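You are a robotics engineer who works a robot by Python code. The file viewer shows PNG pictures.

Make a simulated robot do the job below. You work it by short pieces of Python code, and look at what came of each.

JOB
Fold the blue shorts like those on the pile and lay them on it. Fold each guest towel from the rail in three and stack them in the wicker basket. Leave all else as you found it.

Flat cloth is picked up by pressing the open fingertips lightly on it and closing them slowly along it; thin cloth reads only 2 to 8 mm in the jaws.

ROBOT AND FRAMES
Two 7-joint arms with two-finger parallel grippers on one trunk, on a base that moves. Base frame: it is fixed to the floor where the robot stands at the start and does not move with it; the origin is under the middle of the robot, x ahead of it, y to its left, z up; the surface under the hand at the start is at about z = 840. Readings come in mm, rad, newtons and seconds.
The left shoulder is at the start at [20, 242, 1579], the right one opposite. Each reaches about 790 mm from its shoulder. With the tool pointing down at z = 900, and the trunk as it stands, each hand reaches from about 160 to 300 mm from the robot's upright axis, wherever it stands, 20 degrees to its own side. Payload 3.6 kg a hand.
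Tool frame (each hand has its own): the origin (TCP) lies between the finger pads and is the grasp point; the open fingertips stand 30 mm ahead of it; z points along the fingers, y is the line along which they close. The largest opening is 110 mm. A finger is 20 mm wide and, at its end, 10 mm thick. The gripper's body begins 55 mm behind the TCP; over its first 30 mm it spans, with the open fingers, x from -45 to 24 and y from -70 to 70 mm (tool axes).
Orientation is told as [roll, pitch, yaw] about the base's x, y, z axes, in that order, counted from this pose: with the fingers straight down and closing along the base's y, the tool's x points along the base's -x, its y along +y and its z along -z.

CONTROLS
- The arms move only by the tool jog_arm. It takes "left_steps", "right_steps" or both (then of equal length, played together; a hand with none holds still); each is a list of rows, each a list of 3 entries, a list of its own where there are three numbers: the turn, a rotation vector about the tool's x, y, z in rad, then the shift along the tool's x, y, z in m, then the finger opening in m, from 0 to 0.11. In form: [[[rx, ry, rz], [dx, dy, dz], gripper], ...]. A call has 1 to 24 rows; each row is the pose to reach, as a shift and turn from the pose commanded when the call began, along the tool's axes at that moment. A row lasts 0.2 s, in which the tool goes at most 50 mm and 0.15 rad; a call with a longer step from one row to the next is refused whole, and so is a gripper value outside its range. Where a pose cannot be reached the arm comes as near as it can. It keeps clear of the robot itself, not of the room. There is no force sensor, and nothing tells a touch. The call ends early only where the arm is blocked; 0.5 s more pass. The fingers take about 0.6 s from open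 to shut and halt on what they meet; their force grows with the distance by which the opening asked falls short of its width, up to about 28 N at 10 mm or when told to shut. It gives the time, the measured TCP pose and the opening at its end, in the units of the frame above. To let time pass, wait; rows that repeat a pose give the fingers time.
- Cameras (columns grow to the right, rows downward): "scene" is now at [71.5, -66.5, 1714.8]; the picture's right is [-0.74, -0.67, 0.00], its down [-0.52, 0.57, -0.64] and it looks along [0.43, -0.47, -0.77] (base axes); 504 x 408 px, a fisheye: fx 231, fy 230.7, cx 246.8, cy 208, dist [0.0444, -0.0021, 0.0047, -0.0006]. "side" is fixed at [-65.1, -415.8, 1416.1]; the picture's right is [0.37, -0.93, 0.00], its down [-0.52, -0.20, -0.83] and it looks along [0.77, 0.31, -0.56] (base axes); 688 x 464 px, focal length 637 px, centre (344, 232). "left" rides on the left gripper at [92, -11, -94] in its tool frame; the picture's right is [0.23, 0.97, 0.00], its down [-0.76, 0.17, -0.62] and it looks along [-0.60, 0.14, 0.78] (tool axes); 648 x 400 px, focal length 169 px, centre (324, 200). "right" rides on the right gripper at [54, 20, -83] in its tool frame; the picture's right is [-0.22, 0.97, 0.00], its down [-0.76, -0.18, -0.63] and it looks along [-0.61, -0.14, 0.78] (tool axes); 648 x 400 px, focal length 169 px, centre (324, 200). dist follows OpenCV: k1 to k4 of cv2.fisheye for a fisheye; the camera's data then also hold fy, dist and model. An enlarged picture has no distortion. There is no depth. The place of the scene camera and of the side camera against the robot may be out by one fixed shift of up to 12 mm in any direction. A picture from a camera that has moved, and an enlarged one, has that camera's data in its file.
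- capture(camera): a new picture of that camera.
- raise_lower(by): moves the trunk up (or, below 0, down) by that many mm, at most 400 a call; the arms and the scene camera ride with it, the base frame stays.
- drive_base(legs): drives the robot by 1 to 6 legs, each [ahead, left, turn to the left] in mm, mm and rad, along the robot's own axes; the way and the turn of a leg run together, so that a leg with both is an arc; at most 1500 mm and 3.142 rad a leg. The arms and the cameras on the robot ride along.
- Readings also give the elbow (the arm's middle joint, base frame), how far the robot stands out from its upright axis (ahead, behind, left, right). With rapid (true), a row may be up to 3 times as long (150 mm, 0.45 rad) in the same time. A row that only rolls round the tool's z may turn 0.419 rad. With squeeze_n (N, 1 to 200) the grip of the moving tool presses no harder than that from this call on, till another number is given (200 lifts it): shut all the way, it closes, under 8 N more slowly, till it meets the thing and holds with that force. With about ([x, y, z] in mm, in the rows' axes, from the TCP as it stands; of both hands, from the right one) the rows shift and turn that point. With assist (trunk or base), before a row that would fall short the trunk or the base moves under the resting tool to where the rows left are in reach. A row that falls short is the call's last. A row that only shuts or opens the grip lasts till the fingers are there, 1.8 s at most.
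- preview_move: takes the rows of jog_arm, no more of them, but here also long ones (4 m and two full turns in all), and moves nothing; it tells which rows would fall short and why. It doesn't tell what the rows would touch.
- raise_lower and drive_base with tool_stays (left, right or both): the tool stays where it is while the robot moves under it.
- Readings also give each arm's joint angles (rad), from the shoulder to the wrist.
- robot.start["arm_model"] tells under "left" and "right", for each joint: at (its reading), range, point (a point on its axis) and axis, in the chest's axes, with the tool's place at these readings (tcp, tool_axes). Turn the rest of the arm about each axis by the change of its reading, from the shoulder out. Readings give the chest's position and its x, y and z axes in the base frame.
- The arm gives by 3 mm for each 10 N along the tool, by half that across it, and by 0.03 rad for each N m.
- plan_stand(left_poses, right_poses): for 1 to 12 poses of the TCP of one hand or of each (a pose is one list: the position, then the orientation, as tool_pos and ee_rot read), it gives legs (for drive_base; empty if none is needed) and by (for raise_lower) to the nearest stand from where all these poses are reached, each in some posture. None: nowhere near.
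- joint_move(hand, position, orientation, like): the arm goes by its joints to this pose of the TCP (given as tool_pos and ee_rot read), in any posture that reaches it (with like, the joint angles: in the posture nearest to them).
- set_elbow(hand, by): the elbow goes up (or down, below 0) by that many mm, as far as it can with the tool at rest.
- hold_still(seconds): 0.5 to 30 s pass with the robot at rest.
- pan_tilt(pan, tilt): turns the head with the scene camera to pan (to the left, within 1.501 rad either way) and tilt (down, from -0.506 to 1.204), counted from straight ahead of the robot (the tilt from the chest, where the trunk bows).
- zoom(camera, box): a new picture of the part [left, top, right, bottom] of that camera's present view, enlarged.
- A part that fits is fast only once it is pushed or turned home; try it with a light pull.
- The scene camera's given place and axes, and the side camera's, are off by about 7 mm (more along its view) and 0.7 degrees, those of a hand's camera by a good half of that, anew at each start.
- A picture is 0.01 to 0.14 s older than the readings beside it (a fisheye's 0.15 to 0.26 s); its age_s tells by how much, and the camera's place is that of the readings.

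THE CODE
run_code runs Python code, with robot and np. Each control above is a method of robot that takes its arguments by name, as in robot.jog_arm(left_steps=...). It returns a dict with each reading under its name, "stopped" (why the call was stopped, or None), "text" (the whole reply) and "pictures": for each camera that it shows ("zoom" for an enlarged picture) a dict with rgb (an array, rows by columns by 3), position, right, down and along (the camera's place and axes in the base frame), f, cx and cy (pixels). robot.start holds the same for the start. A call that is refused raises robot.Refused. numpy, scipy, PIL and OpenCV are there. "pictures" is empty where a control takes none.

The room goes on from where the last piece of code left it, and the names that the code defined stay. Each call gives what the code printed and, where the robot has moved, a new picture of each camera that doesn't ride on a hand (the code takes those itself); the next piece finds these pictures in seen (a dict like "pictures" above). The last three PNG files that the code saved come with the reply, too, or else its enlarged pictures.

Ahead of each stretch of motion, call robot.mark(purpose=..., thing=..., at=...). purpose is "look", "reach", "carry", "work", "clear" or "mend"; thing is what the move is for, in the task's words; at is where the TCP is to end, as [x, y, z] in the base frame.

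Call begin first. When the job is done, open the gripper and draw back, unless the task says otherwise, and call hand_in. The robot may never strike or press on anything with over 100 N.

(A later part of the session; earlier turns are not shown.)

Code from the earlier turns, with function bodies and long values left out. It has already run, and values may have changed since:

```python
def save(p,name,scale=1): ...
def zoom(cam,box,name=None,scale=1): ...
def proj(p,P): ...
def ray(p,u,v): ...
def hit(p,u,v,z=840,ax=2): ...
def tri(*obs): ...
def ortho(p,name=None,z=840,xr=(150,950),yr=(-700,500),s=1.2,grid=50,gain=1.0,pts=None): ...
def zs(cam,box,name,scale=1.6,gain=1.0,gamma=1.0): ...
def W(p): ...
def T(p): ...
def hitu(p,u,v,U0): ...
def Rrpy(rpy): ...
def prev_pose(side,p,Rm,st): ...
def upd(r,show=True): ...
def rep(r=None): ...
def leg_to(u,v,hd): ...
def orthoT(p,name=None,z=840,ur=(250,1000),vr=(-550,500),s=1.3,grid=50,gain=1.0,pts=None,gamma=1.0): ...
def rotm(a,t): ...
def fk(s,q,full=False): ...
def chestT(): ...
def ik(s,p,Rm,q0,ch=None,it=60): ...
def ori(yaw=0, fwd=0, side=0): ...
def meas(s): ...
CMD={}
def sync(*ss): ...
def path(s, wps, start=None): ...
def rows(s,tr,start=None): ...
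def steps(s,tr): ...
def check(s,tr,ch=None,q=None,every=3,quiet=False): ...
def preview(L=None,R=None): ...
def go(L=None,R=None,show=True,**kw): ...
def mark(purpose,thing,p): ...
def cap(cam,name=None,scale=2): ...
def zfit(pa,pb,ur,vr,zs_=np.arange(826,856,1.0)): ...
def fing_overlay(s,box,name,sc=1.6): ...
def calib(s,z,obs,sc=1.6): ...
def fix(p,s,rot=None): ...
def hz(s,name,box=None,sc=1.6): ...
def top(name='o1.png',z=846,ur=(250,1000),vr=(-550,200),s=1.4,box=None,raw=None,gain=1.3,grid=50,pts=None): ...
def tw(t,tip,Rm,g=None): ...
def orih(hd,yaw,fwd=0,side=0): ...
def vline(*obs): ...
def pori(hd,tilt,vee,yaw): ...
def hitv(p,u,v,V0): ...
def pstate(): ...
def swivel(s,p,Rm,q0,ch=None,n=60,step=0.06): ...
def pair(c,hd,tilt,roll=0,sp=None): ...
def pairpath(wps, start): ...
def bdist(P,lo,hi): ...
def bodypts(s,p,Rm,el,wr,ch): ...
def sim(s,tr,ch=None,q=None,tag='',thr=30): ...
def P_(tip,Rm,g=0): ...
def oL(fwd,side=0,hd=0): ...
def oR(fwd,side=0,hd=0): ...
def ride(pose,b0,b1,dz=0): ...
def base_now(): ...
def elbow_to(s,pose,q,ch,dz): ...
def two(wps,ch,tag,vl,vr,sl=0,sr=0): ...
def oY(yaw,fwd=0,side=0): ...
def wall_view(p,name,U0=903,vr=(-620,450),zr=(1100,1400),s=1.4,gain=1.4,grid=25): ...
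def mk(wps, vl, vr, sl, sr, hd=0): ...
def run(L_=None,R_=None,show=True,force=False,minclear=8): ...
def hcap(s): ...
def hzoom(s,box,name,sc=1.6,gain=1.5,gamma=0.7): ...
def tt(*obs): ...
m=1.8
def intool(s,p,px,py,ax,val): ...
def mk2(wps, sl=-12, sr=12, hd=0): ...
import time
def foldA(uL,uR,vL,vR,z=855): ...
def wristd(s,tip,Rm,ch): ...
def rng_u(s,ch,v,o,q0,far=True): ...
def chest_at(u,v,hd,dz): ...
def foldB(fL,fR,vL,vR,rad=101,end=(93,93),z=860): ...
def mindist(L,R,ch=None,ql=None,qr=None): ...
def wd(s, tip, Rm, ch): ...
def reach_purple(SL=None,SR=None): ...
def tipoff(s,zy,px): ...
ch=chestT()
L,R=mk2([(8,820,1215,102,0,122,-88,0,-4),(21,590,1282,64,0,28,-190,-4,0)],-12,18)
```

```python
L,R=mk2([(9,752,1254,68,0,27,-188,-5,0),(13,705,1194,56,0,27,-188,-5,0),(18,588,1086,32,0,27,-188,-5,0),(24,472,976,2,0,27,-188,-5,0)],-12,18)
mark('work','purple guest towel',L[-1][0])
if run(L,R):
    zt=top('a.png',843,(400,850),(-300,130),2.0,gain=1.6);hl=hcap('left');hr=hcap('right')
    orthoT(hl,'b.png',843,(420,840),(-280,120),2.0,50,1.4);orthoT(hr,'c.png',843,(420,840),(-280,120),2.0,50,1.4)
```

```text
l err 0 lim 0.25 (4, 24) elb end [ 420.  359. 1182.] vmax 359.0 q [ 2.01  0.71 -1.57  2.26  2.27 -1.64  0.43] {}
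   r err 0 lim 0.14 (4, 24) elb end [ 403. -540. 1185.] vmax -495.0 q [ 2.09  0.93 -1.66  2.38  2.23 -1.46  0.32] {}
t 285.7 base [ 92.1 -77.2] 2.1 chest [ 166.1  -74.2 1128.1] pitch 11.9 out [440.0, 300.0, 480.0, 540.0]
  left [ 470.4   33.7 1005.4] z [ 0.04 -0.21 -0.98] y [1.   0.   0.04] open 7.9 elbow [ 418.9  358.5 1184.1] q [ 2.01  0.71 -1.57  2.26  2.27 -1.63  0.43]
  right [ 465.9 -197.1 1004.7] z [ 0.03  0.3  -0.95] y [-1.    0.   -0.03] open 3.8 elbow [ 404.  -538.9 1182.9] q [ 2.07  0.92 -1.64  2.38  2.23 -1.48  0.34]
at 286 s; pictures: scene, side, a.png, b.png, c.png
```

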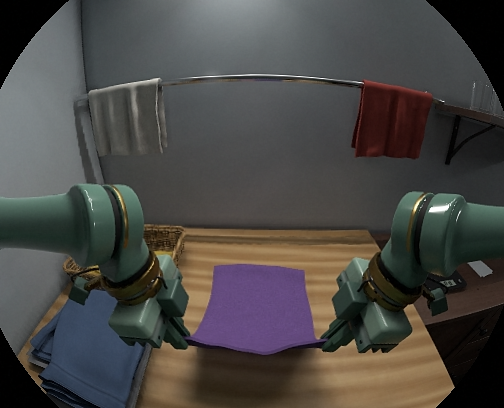

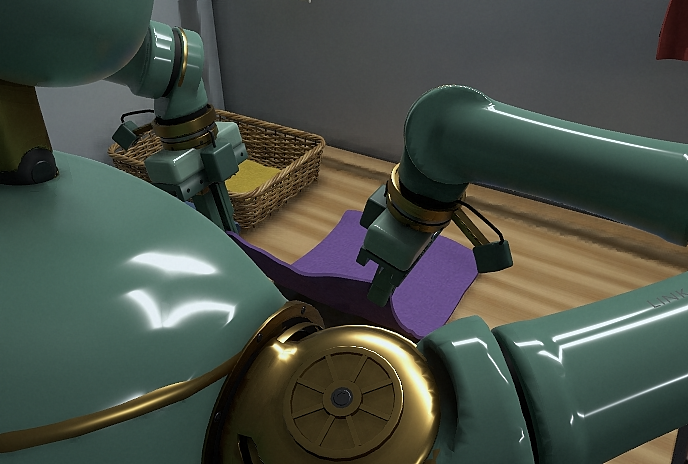

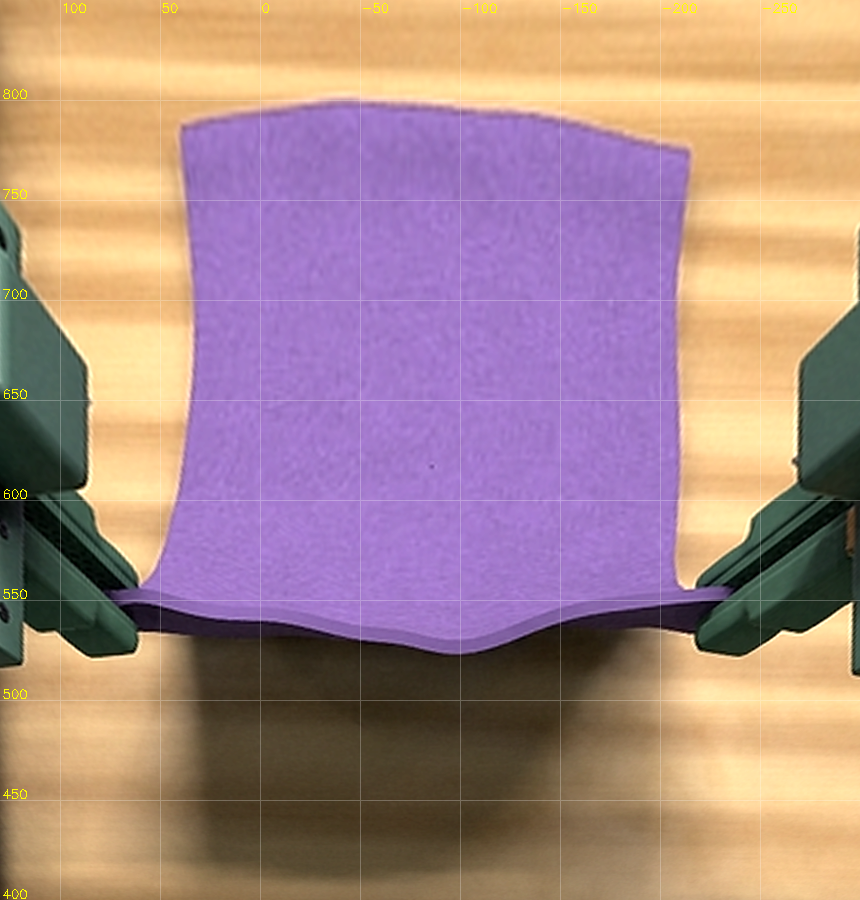

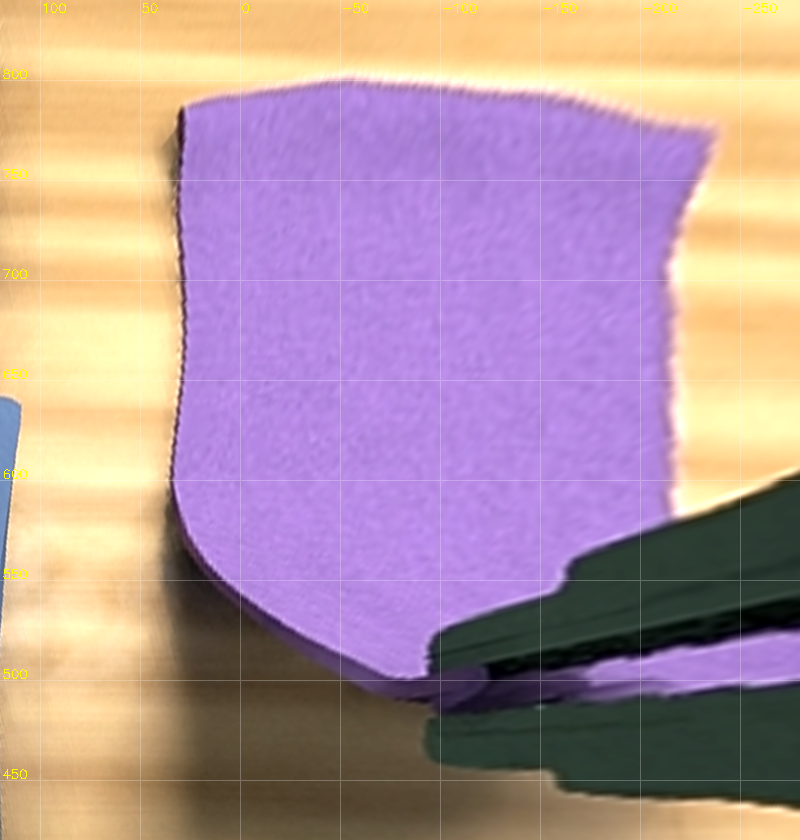

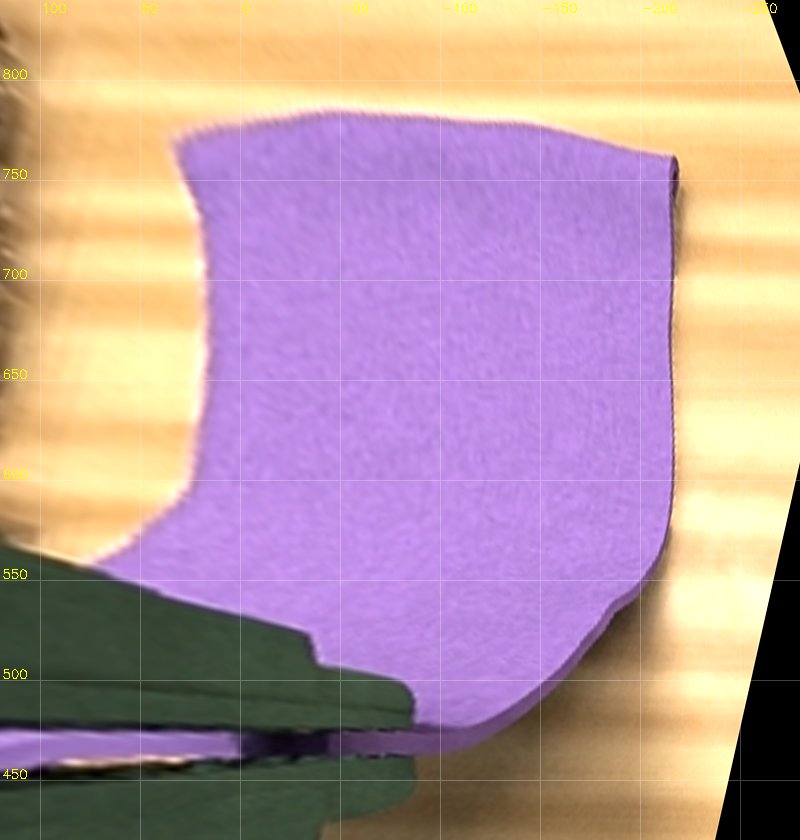

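```python
def boxat(p,P,w=40,h=30):
    c=proj(p,W(P));return [int(c[0]-w),int(c[1]-h),int(c[0]+w),int(c[1]+h)]
hzoom('left',boxat(hl,[760,30,845]),'a.png',1.6,1.6,0.7);hzoom('right',boxat(hr,[740,-215,845]),'b.png',1.6,1.6,0.7)
zs('side',[420,210,510,300],'c.png',1.5,1.8,0.7)
```

```text
at 286 s; pictures: a.png, b.png, c.png
```

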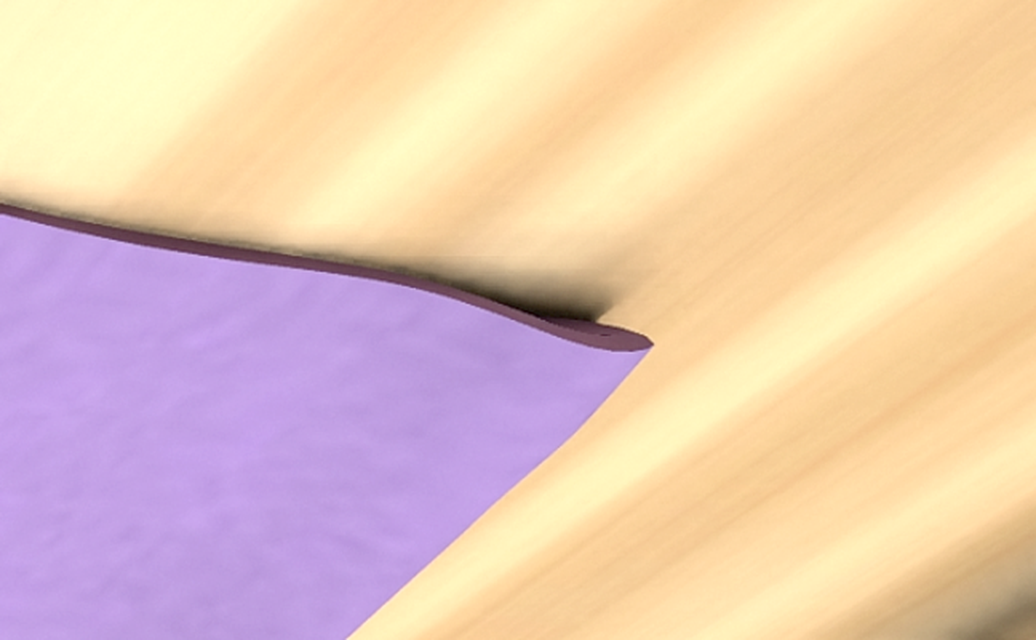

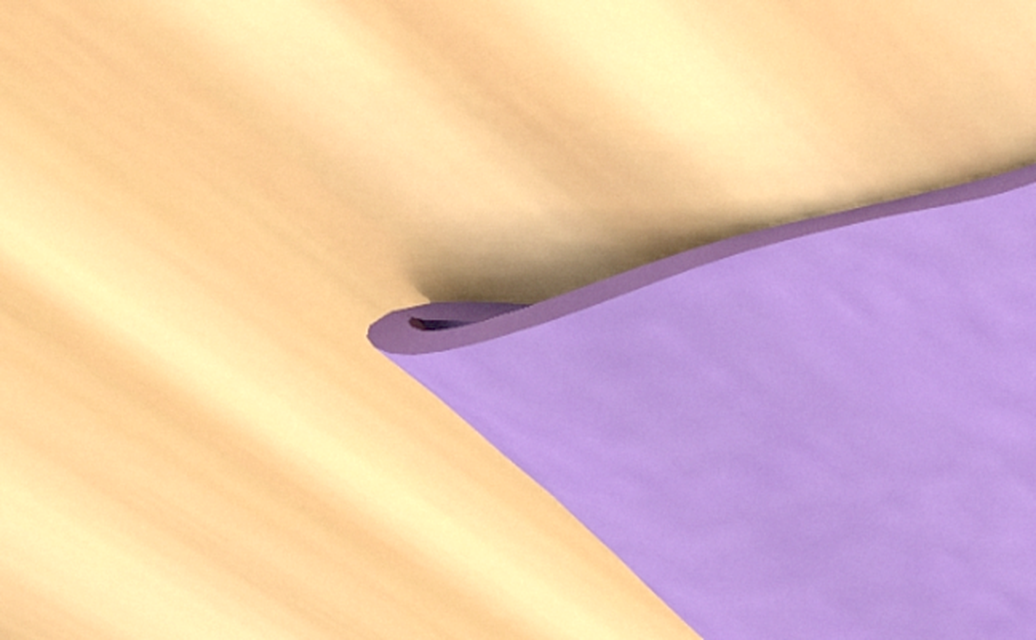

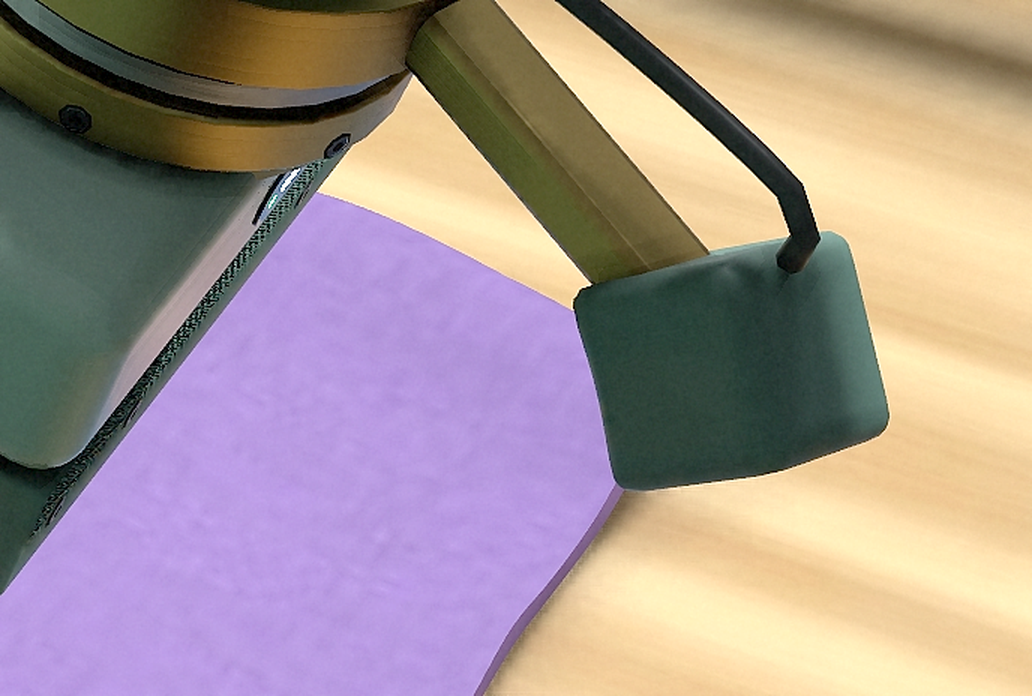

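```python
L,R=mk2([(6,590,1092,32,0,27,-188,-5,0),(12,712,1205,56,0,27,-188,-5,0),(18,762,1292,70,0,27,-188,-5,0)],-12,18)
mark('mend','purple guest towel',L[-1][0])
if run(L,R):
    time.sleep(3)
    hl=hcap('left');save(hl,'a.png',2);zy=zs('scene',[180,190,340,310],'b.png',1.8,1.8,0.7);sd=cap('side','c.png',2)
```

```text
l err 0 lim 0.26 (4, 1) elb end [ 441.  300. 1231.] vmax 358.0 q [ 2.13  0.49 -1.26  1.59  1.37 -1.46 -0.17] {}
   r err 0 lim 0.15 (4, 1) elb end [ 435. -482. 1233.] vmax -482.0 q [ 2.18  0.69 -1.34  1.69  1.45 -1.31 -0.24] {}
t 289.8 base [ 92.1 -77.2] 2.1 chest [ 166.4  -74.1 1127.9] pitch 11.9 out [680.0, 300.0, 440.0, 490.0]
  left [ 734.5   33.1 1302.2] z [ 0.92 -0.21 -0.34] y [0.34 0.   0.94] open 8.5 elbow [ 439.7  300.4 1231.9] q [ 2.13  0.49 -1.26  1.59  1.38 -1.46 -0.17]
  right [ 730.2 -196.6 1302.1] z [ 0.89  0.31 -0.33] y [-0.34 -0.   -0.94] open 3.8 elbow [ 435.  -482.  1233.1] q [ 2.18  0.68 -1.33  1.69  1.45 -1.32 -0.25]
at 294 s; pictures: scene, side, a.png, b.png, c.png
```

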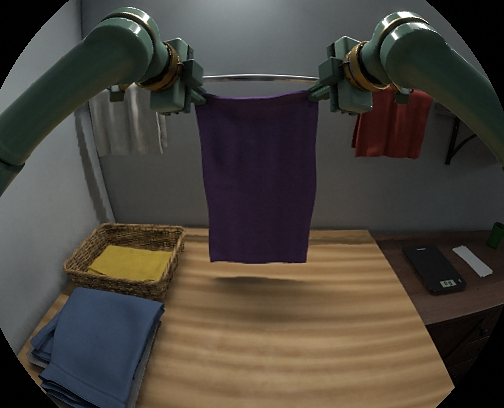

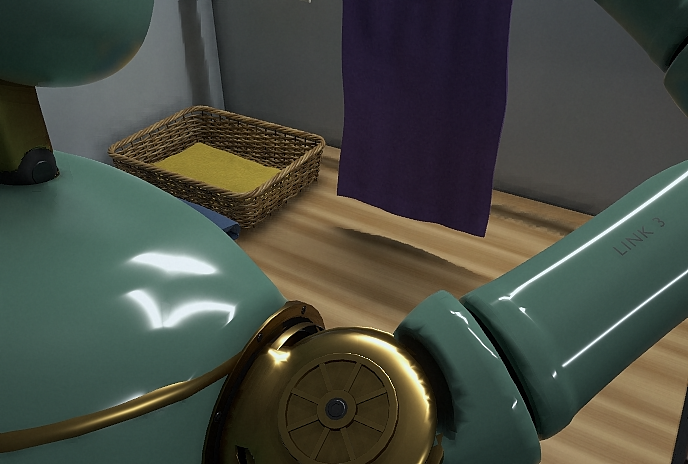

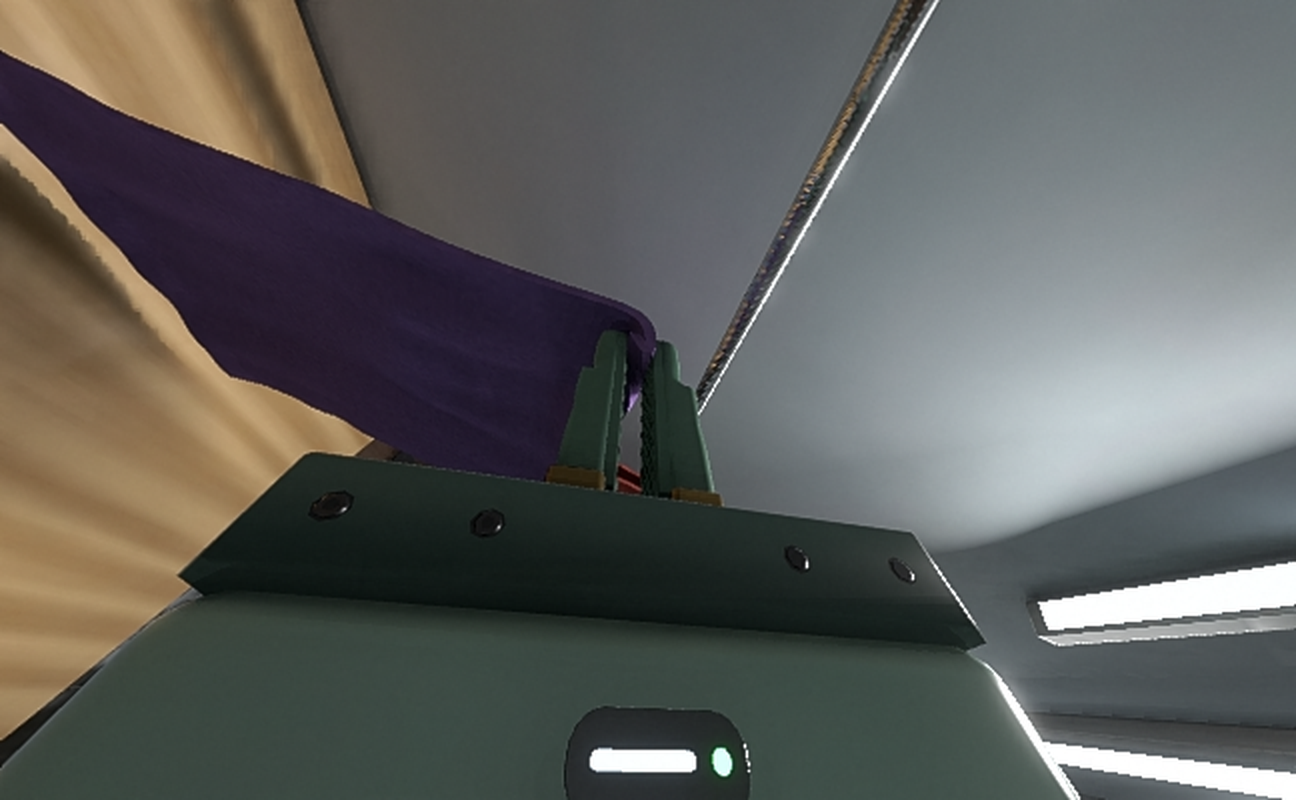

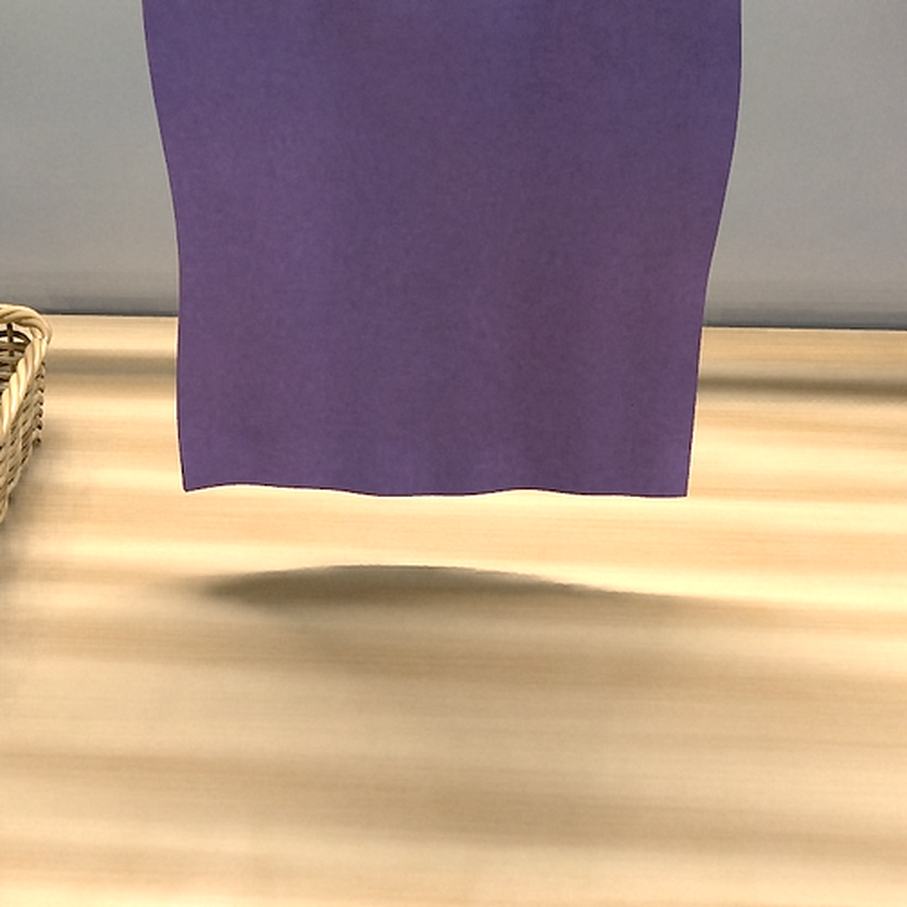

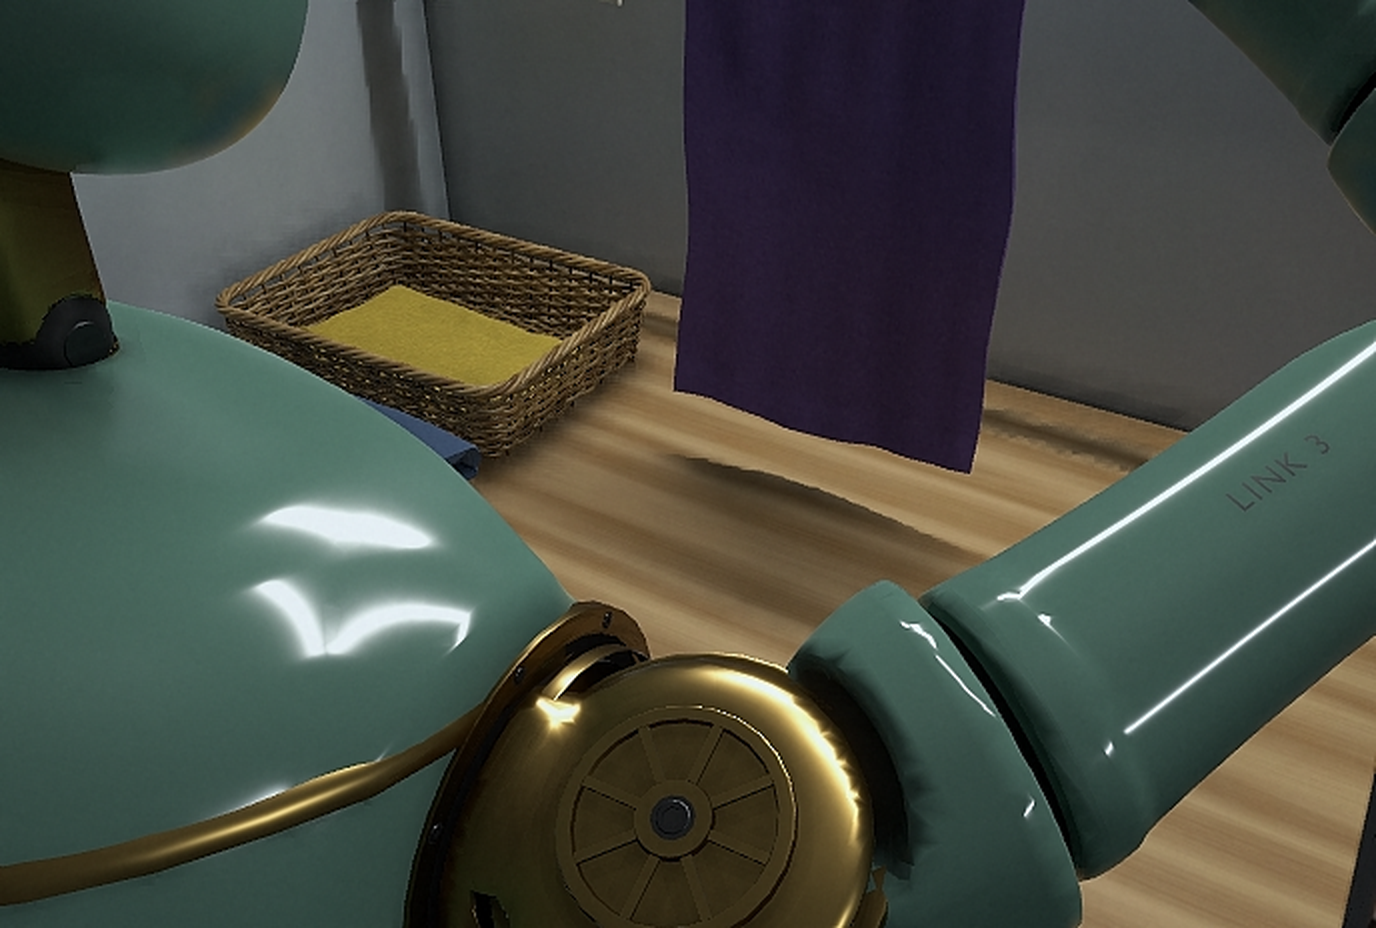

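```python
print('L',tt((zy,186/m,491/m),(sd,674/2,391/2)),'R',tt((zy,688/m,496/m),(sd,971/2,473/2)),tt((zy,688/m,496/m),(hl,228/2,376/2)))
for U0 in (755,770): print(U0,hitu(zy,186/m,491/m,U0),hitu(zy,430/m,495/m,U0),hitu(zy,688/m,496/m,U0),'side',hitu(sd,674/2,391/2,U0),hitu(sd,971/2,473/2,U0))
```

```text
L (array([741.1,  35.9, 903.8]), [1.5, 1.5]) R (array([ 747.6, -206.7,  904.7]), [3.3, 3.3]) (array([ 736.3, -203.6,  911.7]), [1.2, 1.2])
755 [755.   40.1 889.1] [755.  -81.9 890.4] [ 755.  -208.7  893.8] side [755.   43.3 895.8] [ 755.  -206.   903.5]
770 [770.   43.7 875.5] [770.  -82.3 876.8] [ 770.  -213.3  880.3] side [770.   52.5 885.4] [ 770.  -201.7  893.2]
at 294 s; pictures: none, as the robot has not moved
```

```python
L,R=mk2([(4,762,1252,66,0,27,-188,-5,0),(7,720,1231,60,0,27,-188,-5,0),(10,660,1192,50,0,27,-188,-5,0),(15,562,1088,28,0,27,-188,-5,0),(21,472,978,2,0,27,-188,-5,0)],-12,18)
mark('work','purple guest towel',L[-1][0])
if run(L,R):
    zt=top('a.png',843,(400,850),(-300,130),2.0,gain=1.6);hl=hcap('left');hr=hcap('right')
    orthoT(hl,'b.png',843,(420,840),(-280,120),2.0,50,1.4);orthoT(hr,'c.png',843,(420,840),(-280,120),2.0,50,1.4)
```

```text
l err 0 lim 0.26 (4, 21) elb end [ 420.  359. 1181.] vmax 359.0 q [ 2.    0.71 -1.55  2.26  2.28 -1.65  0.44] {}
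   r err 0 lim 0.14 (4, 21) elb end [ 404. -540. 1180.] vmax -484.0 q [ 2.06  0.93 -1.62  2.38  2.24 -1.49  0.33] {}
t 298.8 base [ 92.1 -77.1] 2.1 chest [ 165.   -74.3 1131. ] pitch 11.7 out [440.0, 300.0, 480.0, 540.0]
  left [ 470.5   33.4 1007.8] z [ 0.03 -0.21 -0.98] y [ 1.   -0.    0.03] open 7.8 elbow [ 417.8  358.3 1185. ] q [ 2.    0.71 -1.57  2.26  2.27 -1.64  0.43]
  right [ 465.7 -197.1 1006.7] z [ 0.03  0.31 -0.95] y [-1.    0.   -0.03] open 3.8 elbow [ 404.1 -539.1 1182.1] q [ 2.05  0.92 -1.62  2.37  2.23 -1.49  0.34]
at 299 s; pictures: scene, side, a.png, b.png, c.png
```

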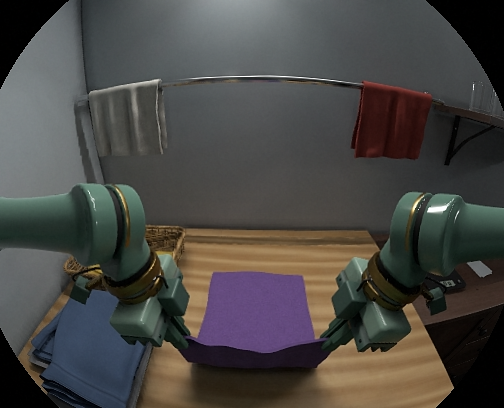

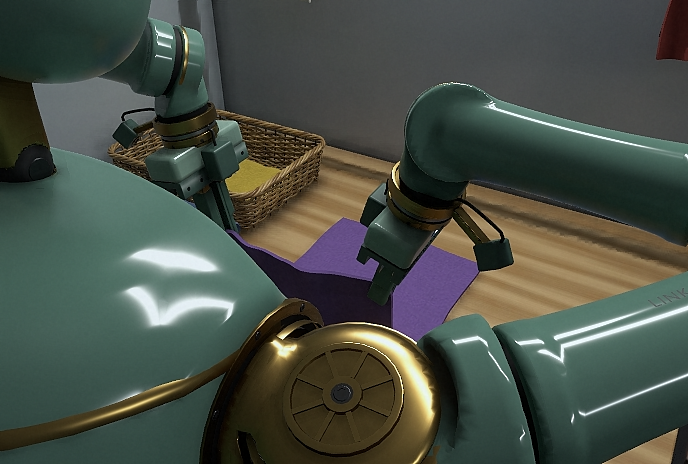

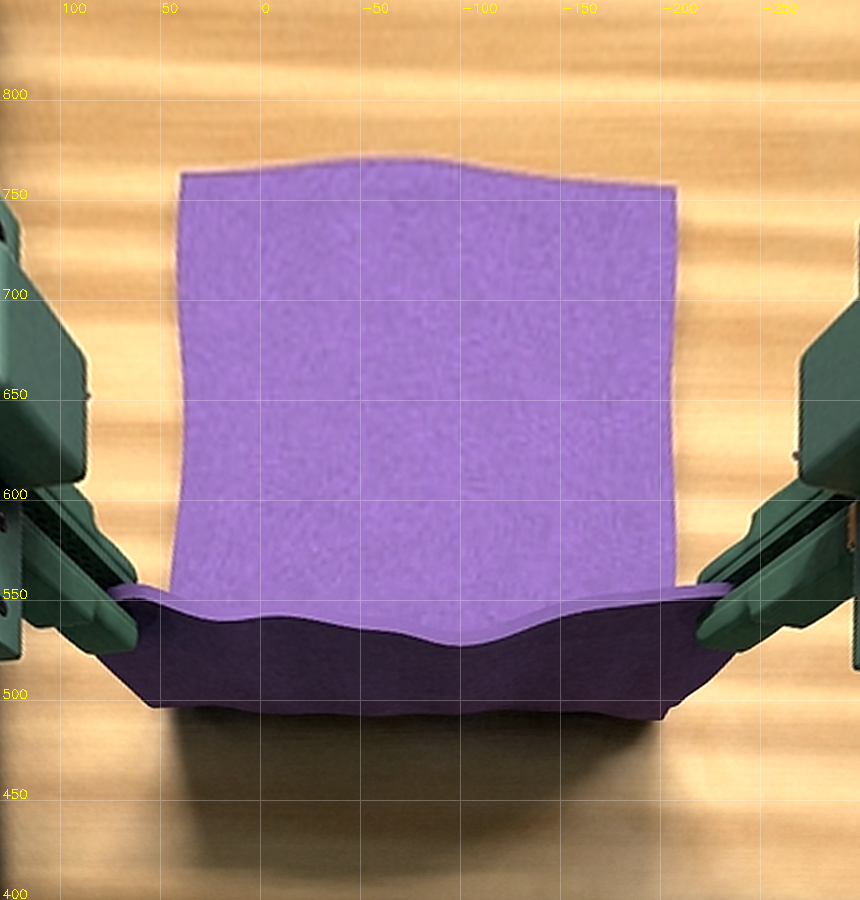

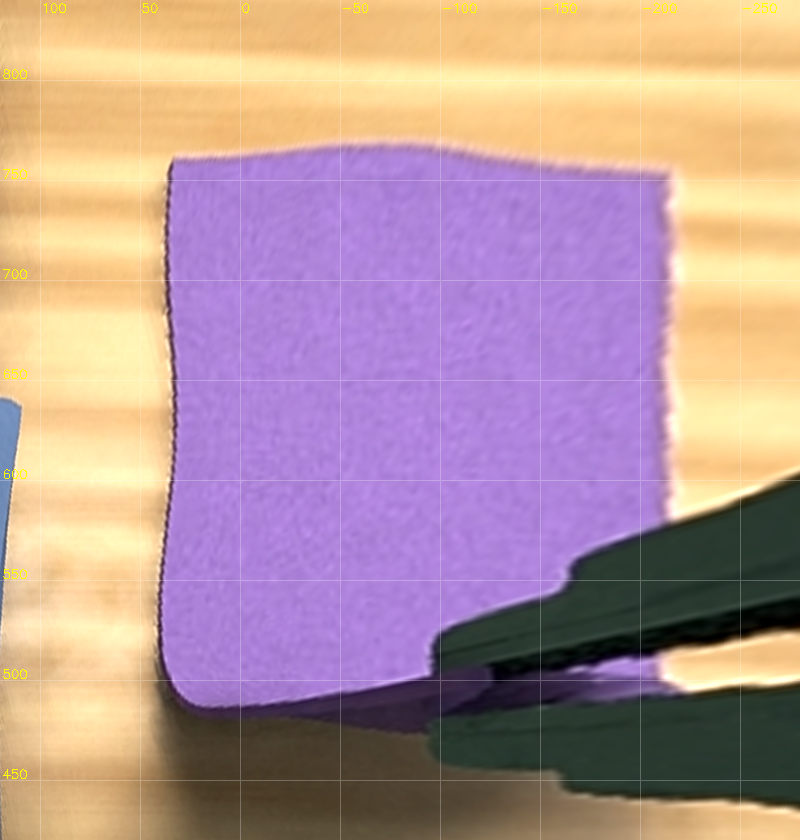

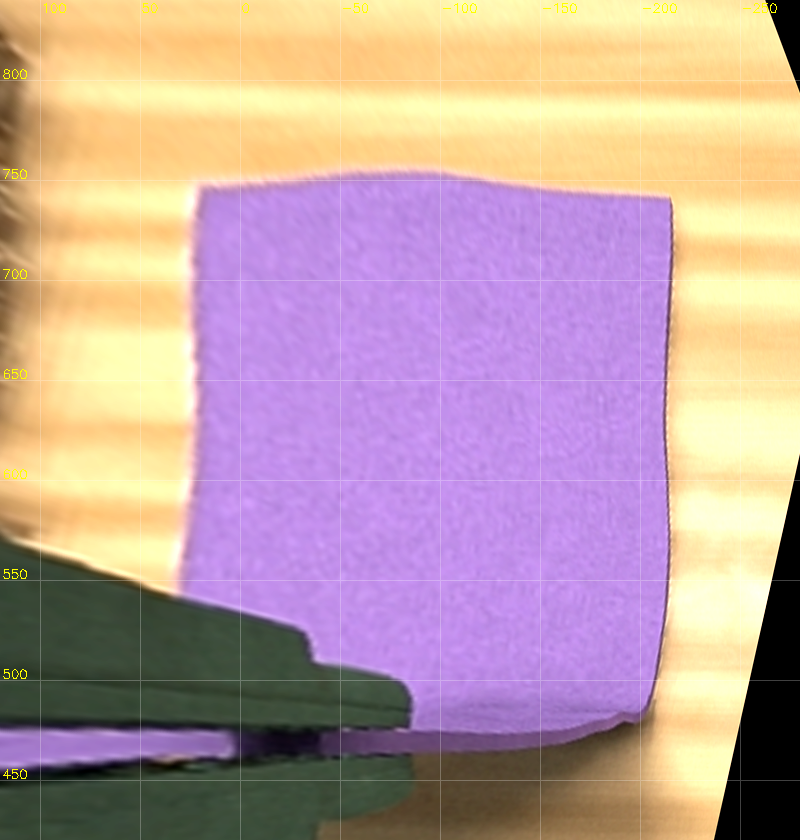

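```python
def fold1(uL,uR,vL,vR,bL,bR,wL,wR,sl,sr,z=856):
    A=[];B=[]
    for s,o,sd,u,v,b,w in (('left',oL,sl,uL,vL,bL,wL),('right',oR,sr,uR,vR,bR,wR)):
        t0=CMD[s][0]+30*CMD[s][1][:,2]
        a=path(s,[tw(5,[t0[0]+0.6*(u-t0[0]),(t0[1]+v)/2,926],o(-11,sd),0),tw(10,[u,v,z],o(-25,sd),0)])
        A.append(a);B.append(path(s,[tw(3,[u+10,v,z+6],o(-24,sd*.9),22),tw(6,[u+53,v*.7+w*.3,877],o(-17,sd*.65),34),tw(13,[b,w,865],o(-2,0),42)],list(a[-1])))
    return A,B
A,B=fold1(588,574,21,-197,745,729,17,-198,-12,18)
mark('work','purple guest towel',A[0][-1][0])
if run(*A,show=False):
    mark('reach','purple guest towel',B[0][-1][0])
    if run(*B):
        zt=top('a.png',846,(420,840),(-300,130),2.0,gain=1.6);hl=hcap('left');hr=hcap('right')
        orthoT(hl,'b.png',843,(540,840),(-180,100),3.0,25,1.4);orthoT(hr,'c.png',843,(540,840),(-280,0),3.0,25,1.4)
```

```text
l err 0 lim 0.29 (5, 10) elb end [ 471.  265. 1087.] vmax 356.0 q [ 1.65  0.37 -1.61  1.26  2.57 -1.92 -0.07] {'bn': (3, 'cam', 10), 'br': (3, 'cam', 10), 'pile': (24, 'cam', 10)}
   r err 0 lim 0.19 (4, 1) elb end [ 463. -469. 1096.] vmax -469.0 q [ 1.67  0.64 -1.67  1.5   2.56 -1.72 -0.16] {}
   l err 0 lim 0.27 (5, 3) elb end [ 488.  130. 1115.] vmax 265.0 q [ 1.77 -0.07 -1.85  0.48  2.38 -1.77 -0.52] {'pile': (26, 'cam', 1), 'bn': (4, 'cam', 1), 'br': (4, 'cam', 1)}
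   r err 0 lim 0.27 (5, 2) elb end [ 503. -360. 1142.] vmax -360.0 q [ 1.87  0.27 -1.93  0.98  2.35 -1.64 -0.38] {}
t 305.0 base [ 92.1 -77.2] 2.1 chest [ 166.3  -74.3 1128.4] pitch 11.9 out [720.0, 300.0, 300.0, 370.0]
  left [745.8  16.7 895.1] z [-0.03  0.   -1.  ] y [ 1.    0.   -0.03] open 41.1 elbow [ 487.6  133.6 1106.1] q [ 1.72 -0.05 -1.62  0.5   2.19 -1.85 -0.46]
  right [ 730.1 -198.3  894.8] z [-0.04 -0.   -1.  ] y [-1.    0.    0.04] open 42.4 elbow [ 502.7 -364.4 1123.1] q [ 1.79  0.28 -1.75  0.98  2.24 -1.76 -0.3 ]
at 305 s; pictures: scene, side, a.png, b.png, c.png
```

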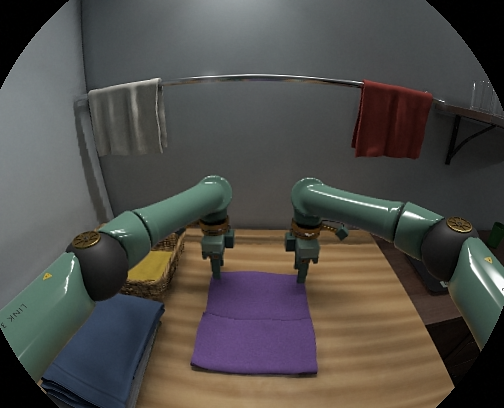

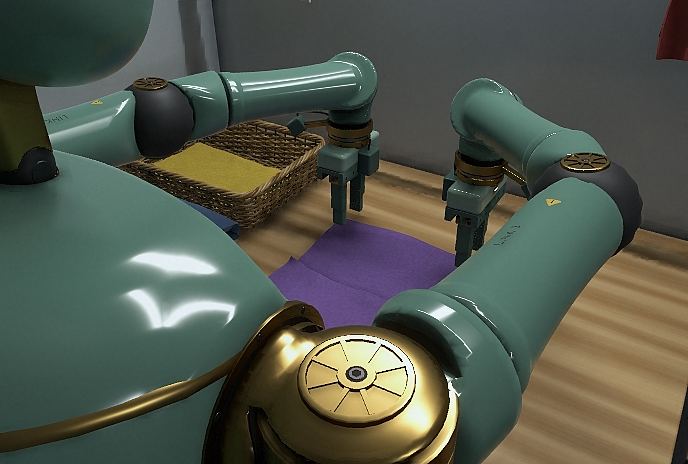

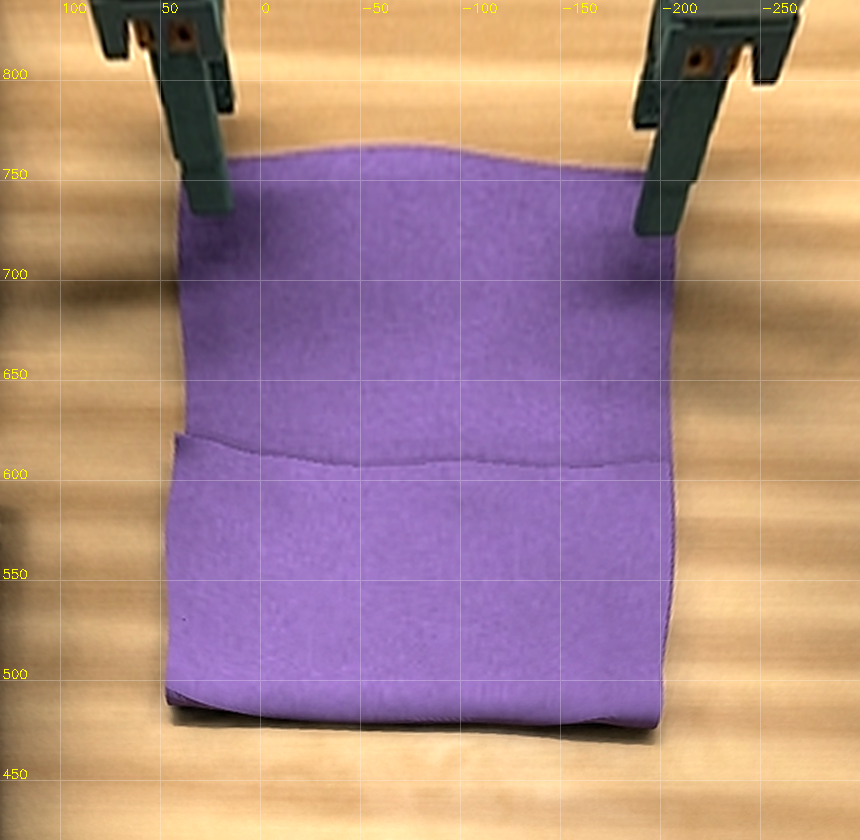

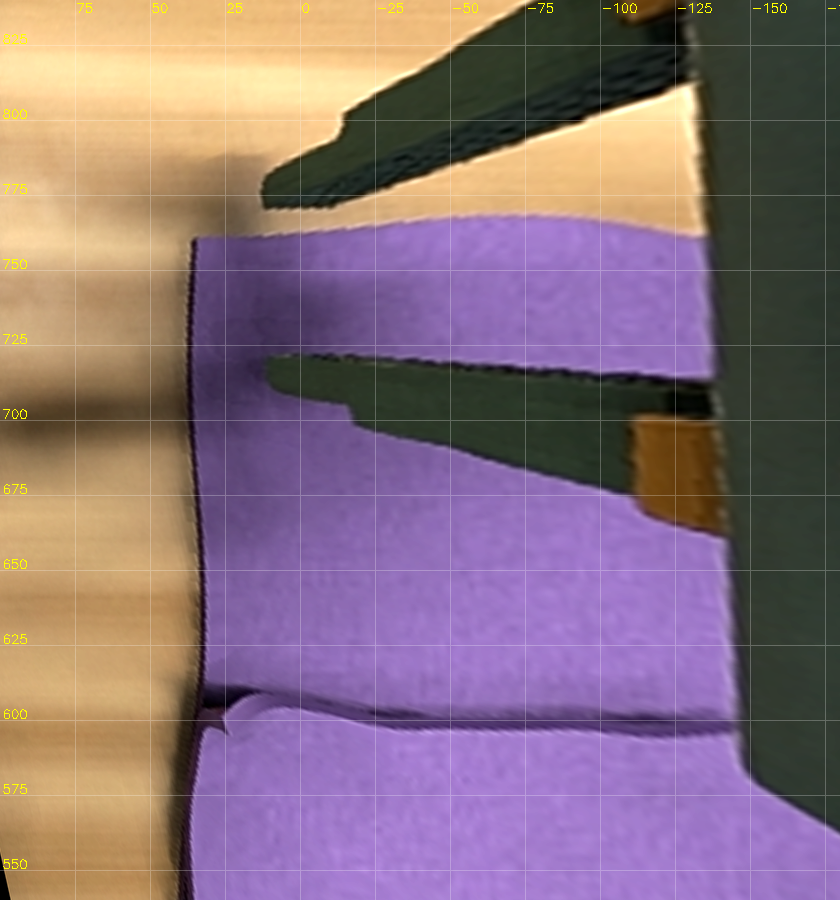

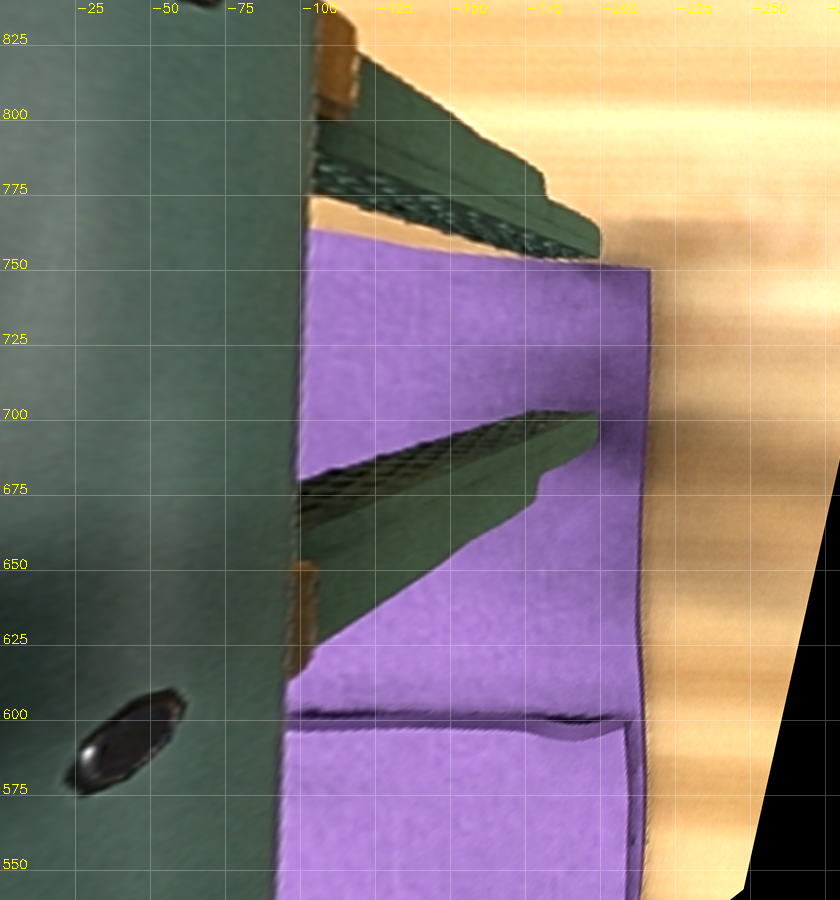

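```python
def pinchB(uL,uR,vL,vR,zL=842,zR=839.5,gL=42,gR=43):
    L=path('left',[tw(4,[uL,vL,zL],oL(-2.5,0),gL)]);R=path('right',[tw(4,[uR,vR,zR],oR(-2.5,0),gR)])
    if not run(L,R,show=False): return False
    d={s:(meas(s)[0]-CMD[s][0])[2] for s in ('left','right')};print('defl',d)
    if min(d.values())<0.3: print('no touch');return False
    zL+=d['left']-2.3;zR+=d['right']-2.0
    L=path('left',[tw(2,[uL-4,vL,zL],oL(-2.5,0),gL-11),tw(7,[uL-16,vL,zL+.4],oL(-2,0),0)])
    R=path('right',[tw(2,[uR-4,vR,zR],oR(-2.5,0),gR-11),tw(7,[uR-17,vR,zR+.4],oR(-2,0),0)])
    return run(L,R)
hzoom('left',boxat(hl,[600,25,848]),'c.png',1.4,1.8,0.7)
if pinchB(745,736,18,-199):
    hz('left','a.png');hz('right','b.png')
```

```text
l err 0 lim 0.3 (2, 4) elb end [ 485.  120. 1093.] vmax 131.0 q [ 1.68 -0.1  -1.63  0.4   2.17 -1.81 -0.54] {'br': (19, 'cam', 4)}
   r err 0 lim 0.63 (5, 1) elb end [ 504. -352. 1106.] vmax -352.0 q [ 1.74  0.25 -1.75  0.88  2.22 -1.72 -0.38] {}
defl {'left': np.float64(2.6285533525443725), 'right': np.float64(1.3285533525443043)}
   l err 0 lim 0.31 (2, 1) elb end [ 488.  163. 1095.] vmax 163.0 q [ 1.69  0.04 -1.64  0.7   2.15 -1.79 -0.38] {'br': (19, 'cam', 1)}
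   r err 0 lim 0.63 (5, 1) elb end [ 501. -372. 1114.] vmax -353.0 q [ 1.77  0.31 -1.8   1.04  2.21 -1.67 -0.32] {}
t 308.3 base [ 92.1 -77.2] 2.1 chest [ 165.5  -74.  1128.3] pitch 11.8 out [700.0, 300.0, 300.0, 380.0]
  left [731.2  17.8 876.4] z [-0.03 -0.   -1.  ] y [ 1.    0.   -0.03] open 6.5 elbow [ 488.8  163.4 1102.1] q [ 1.72  0.04 -1.69  0.71  2.2  -1.77 -0.39]
  right [ 720.8 -198.5  871.7] z [-0.04  0.   -1.  ] y [-1.    0.    0.04] open 8.2 elbow [ 501.8 -371.6 1114.1] q [ 1.76  0.31 -1.78  1.03  2.21 -1.68 -0.31]
at 308 s; pictures: scene, side, c.png, a.png, b.png
```

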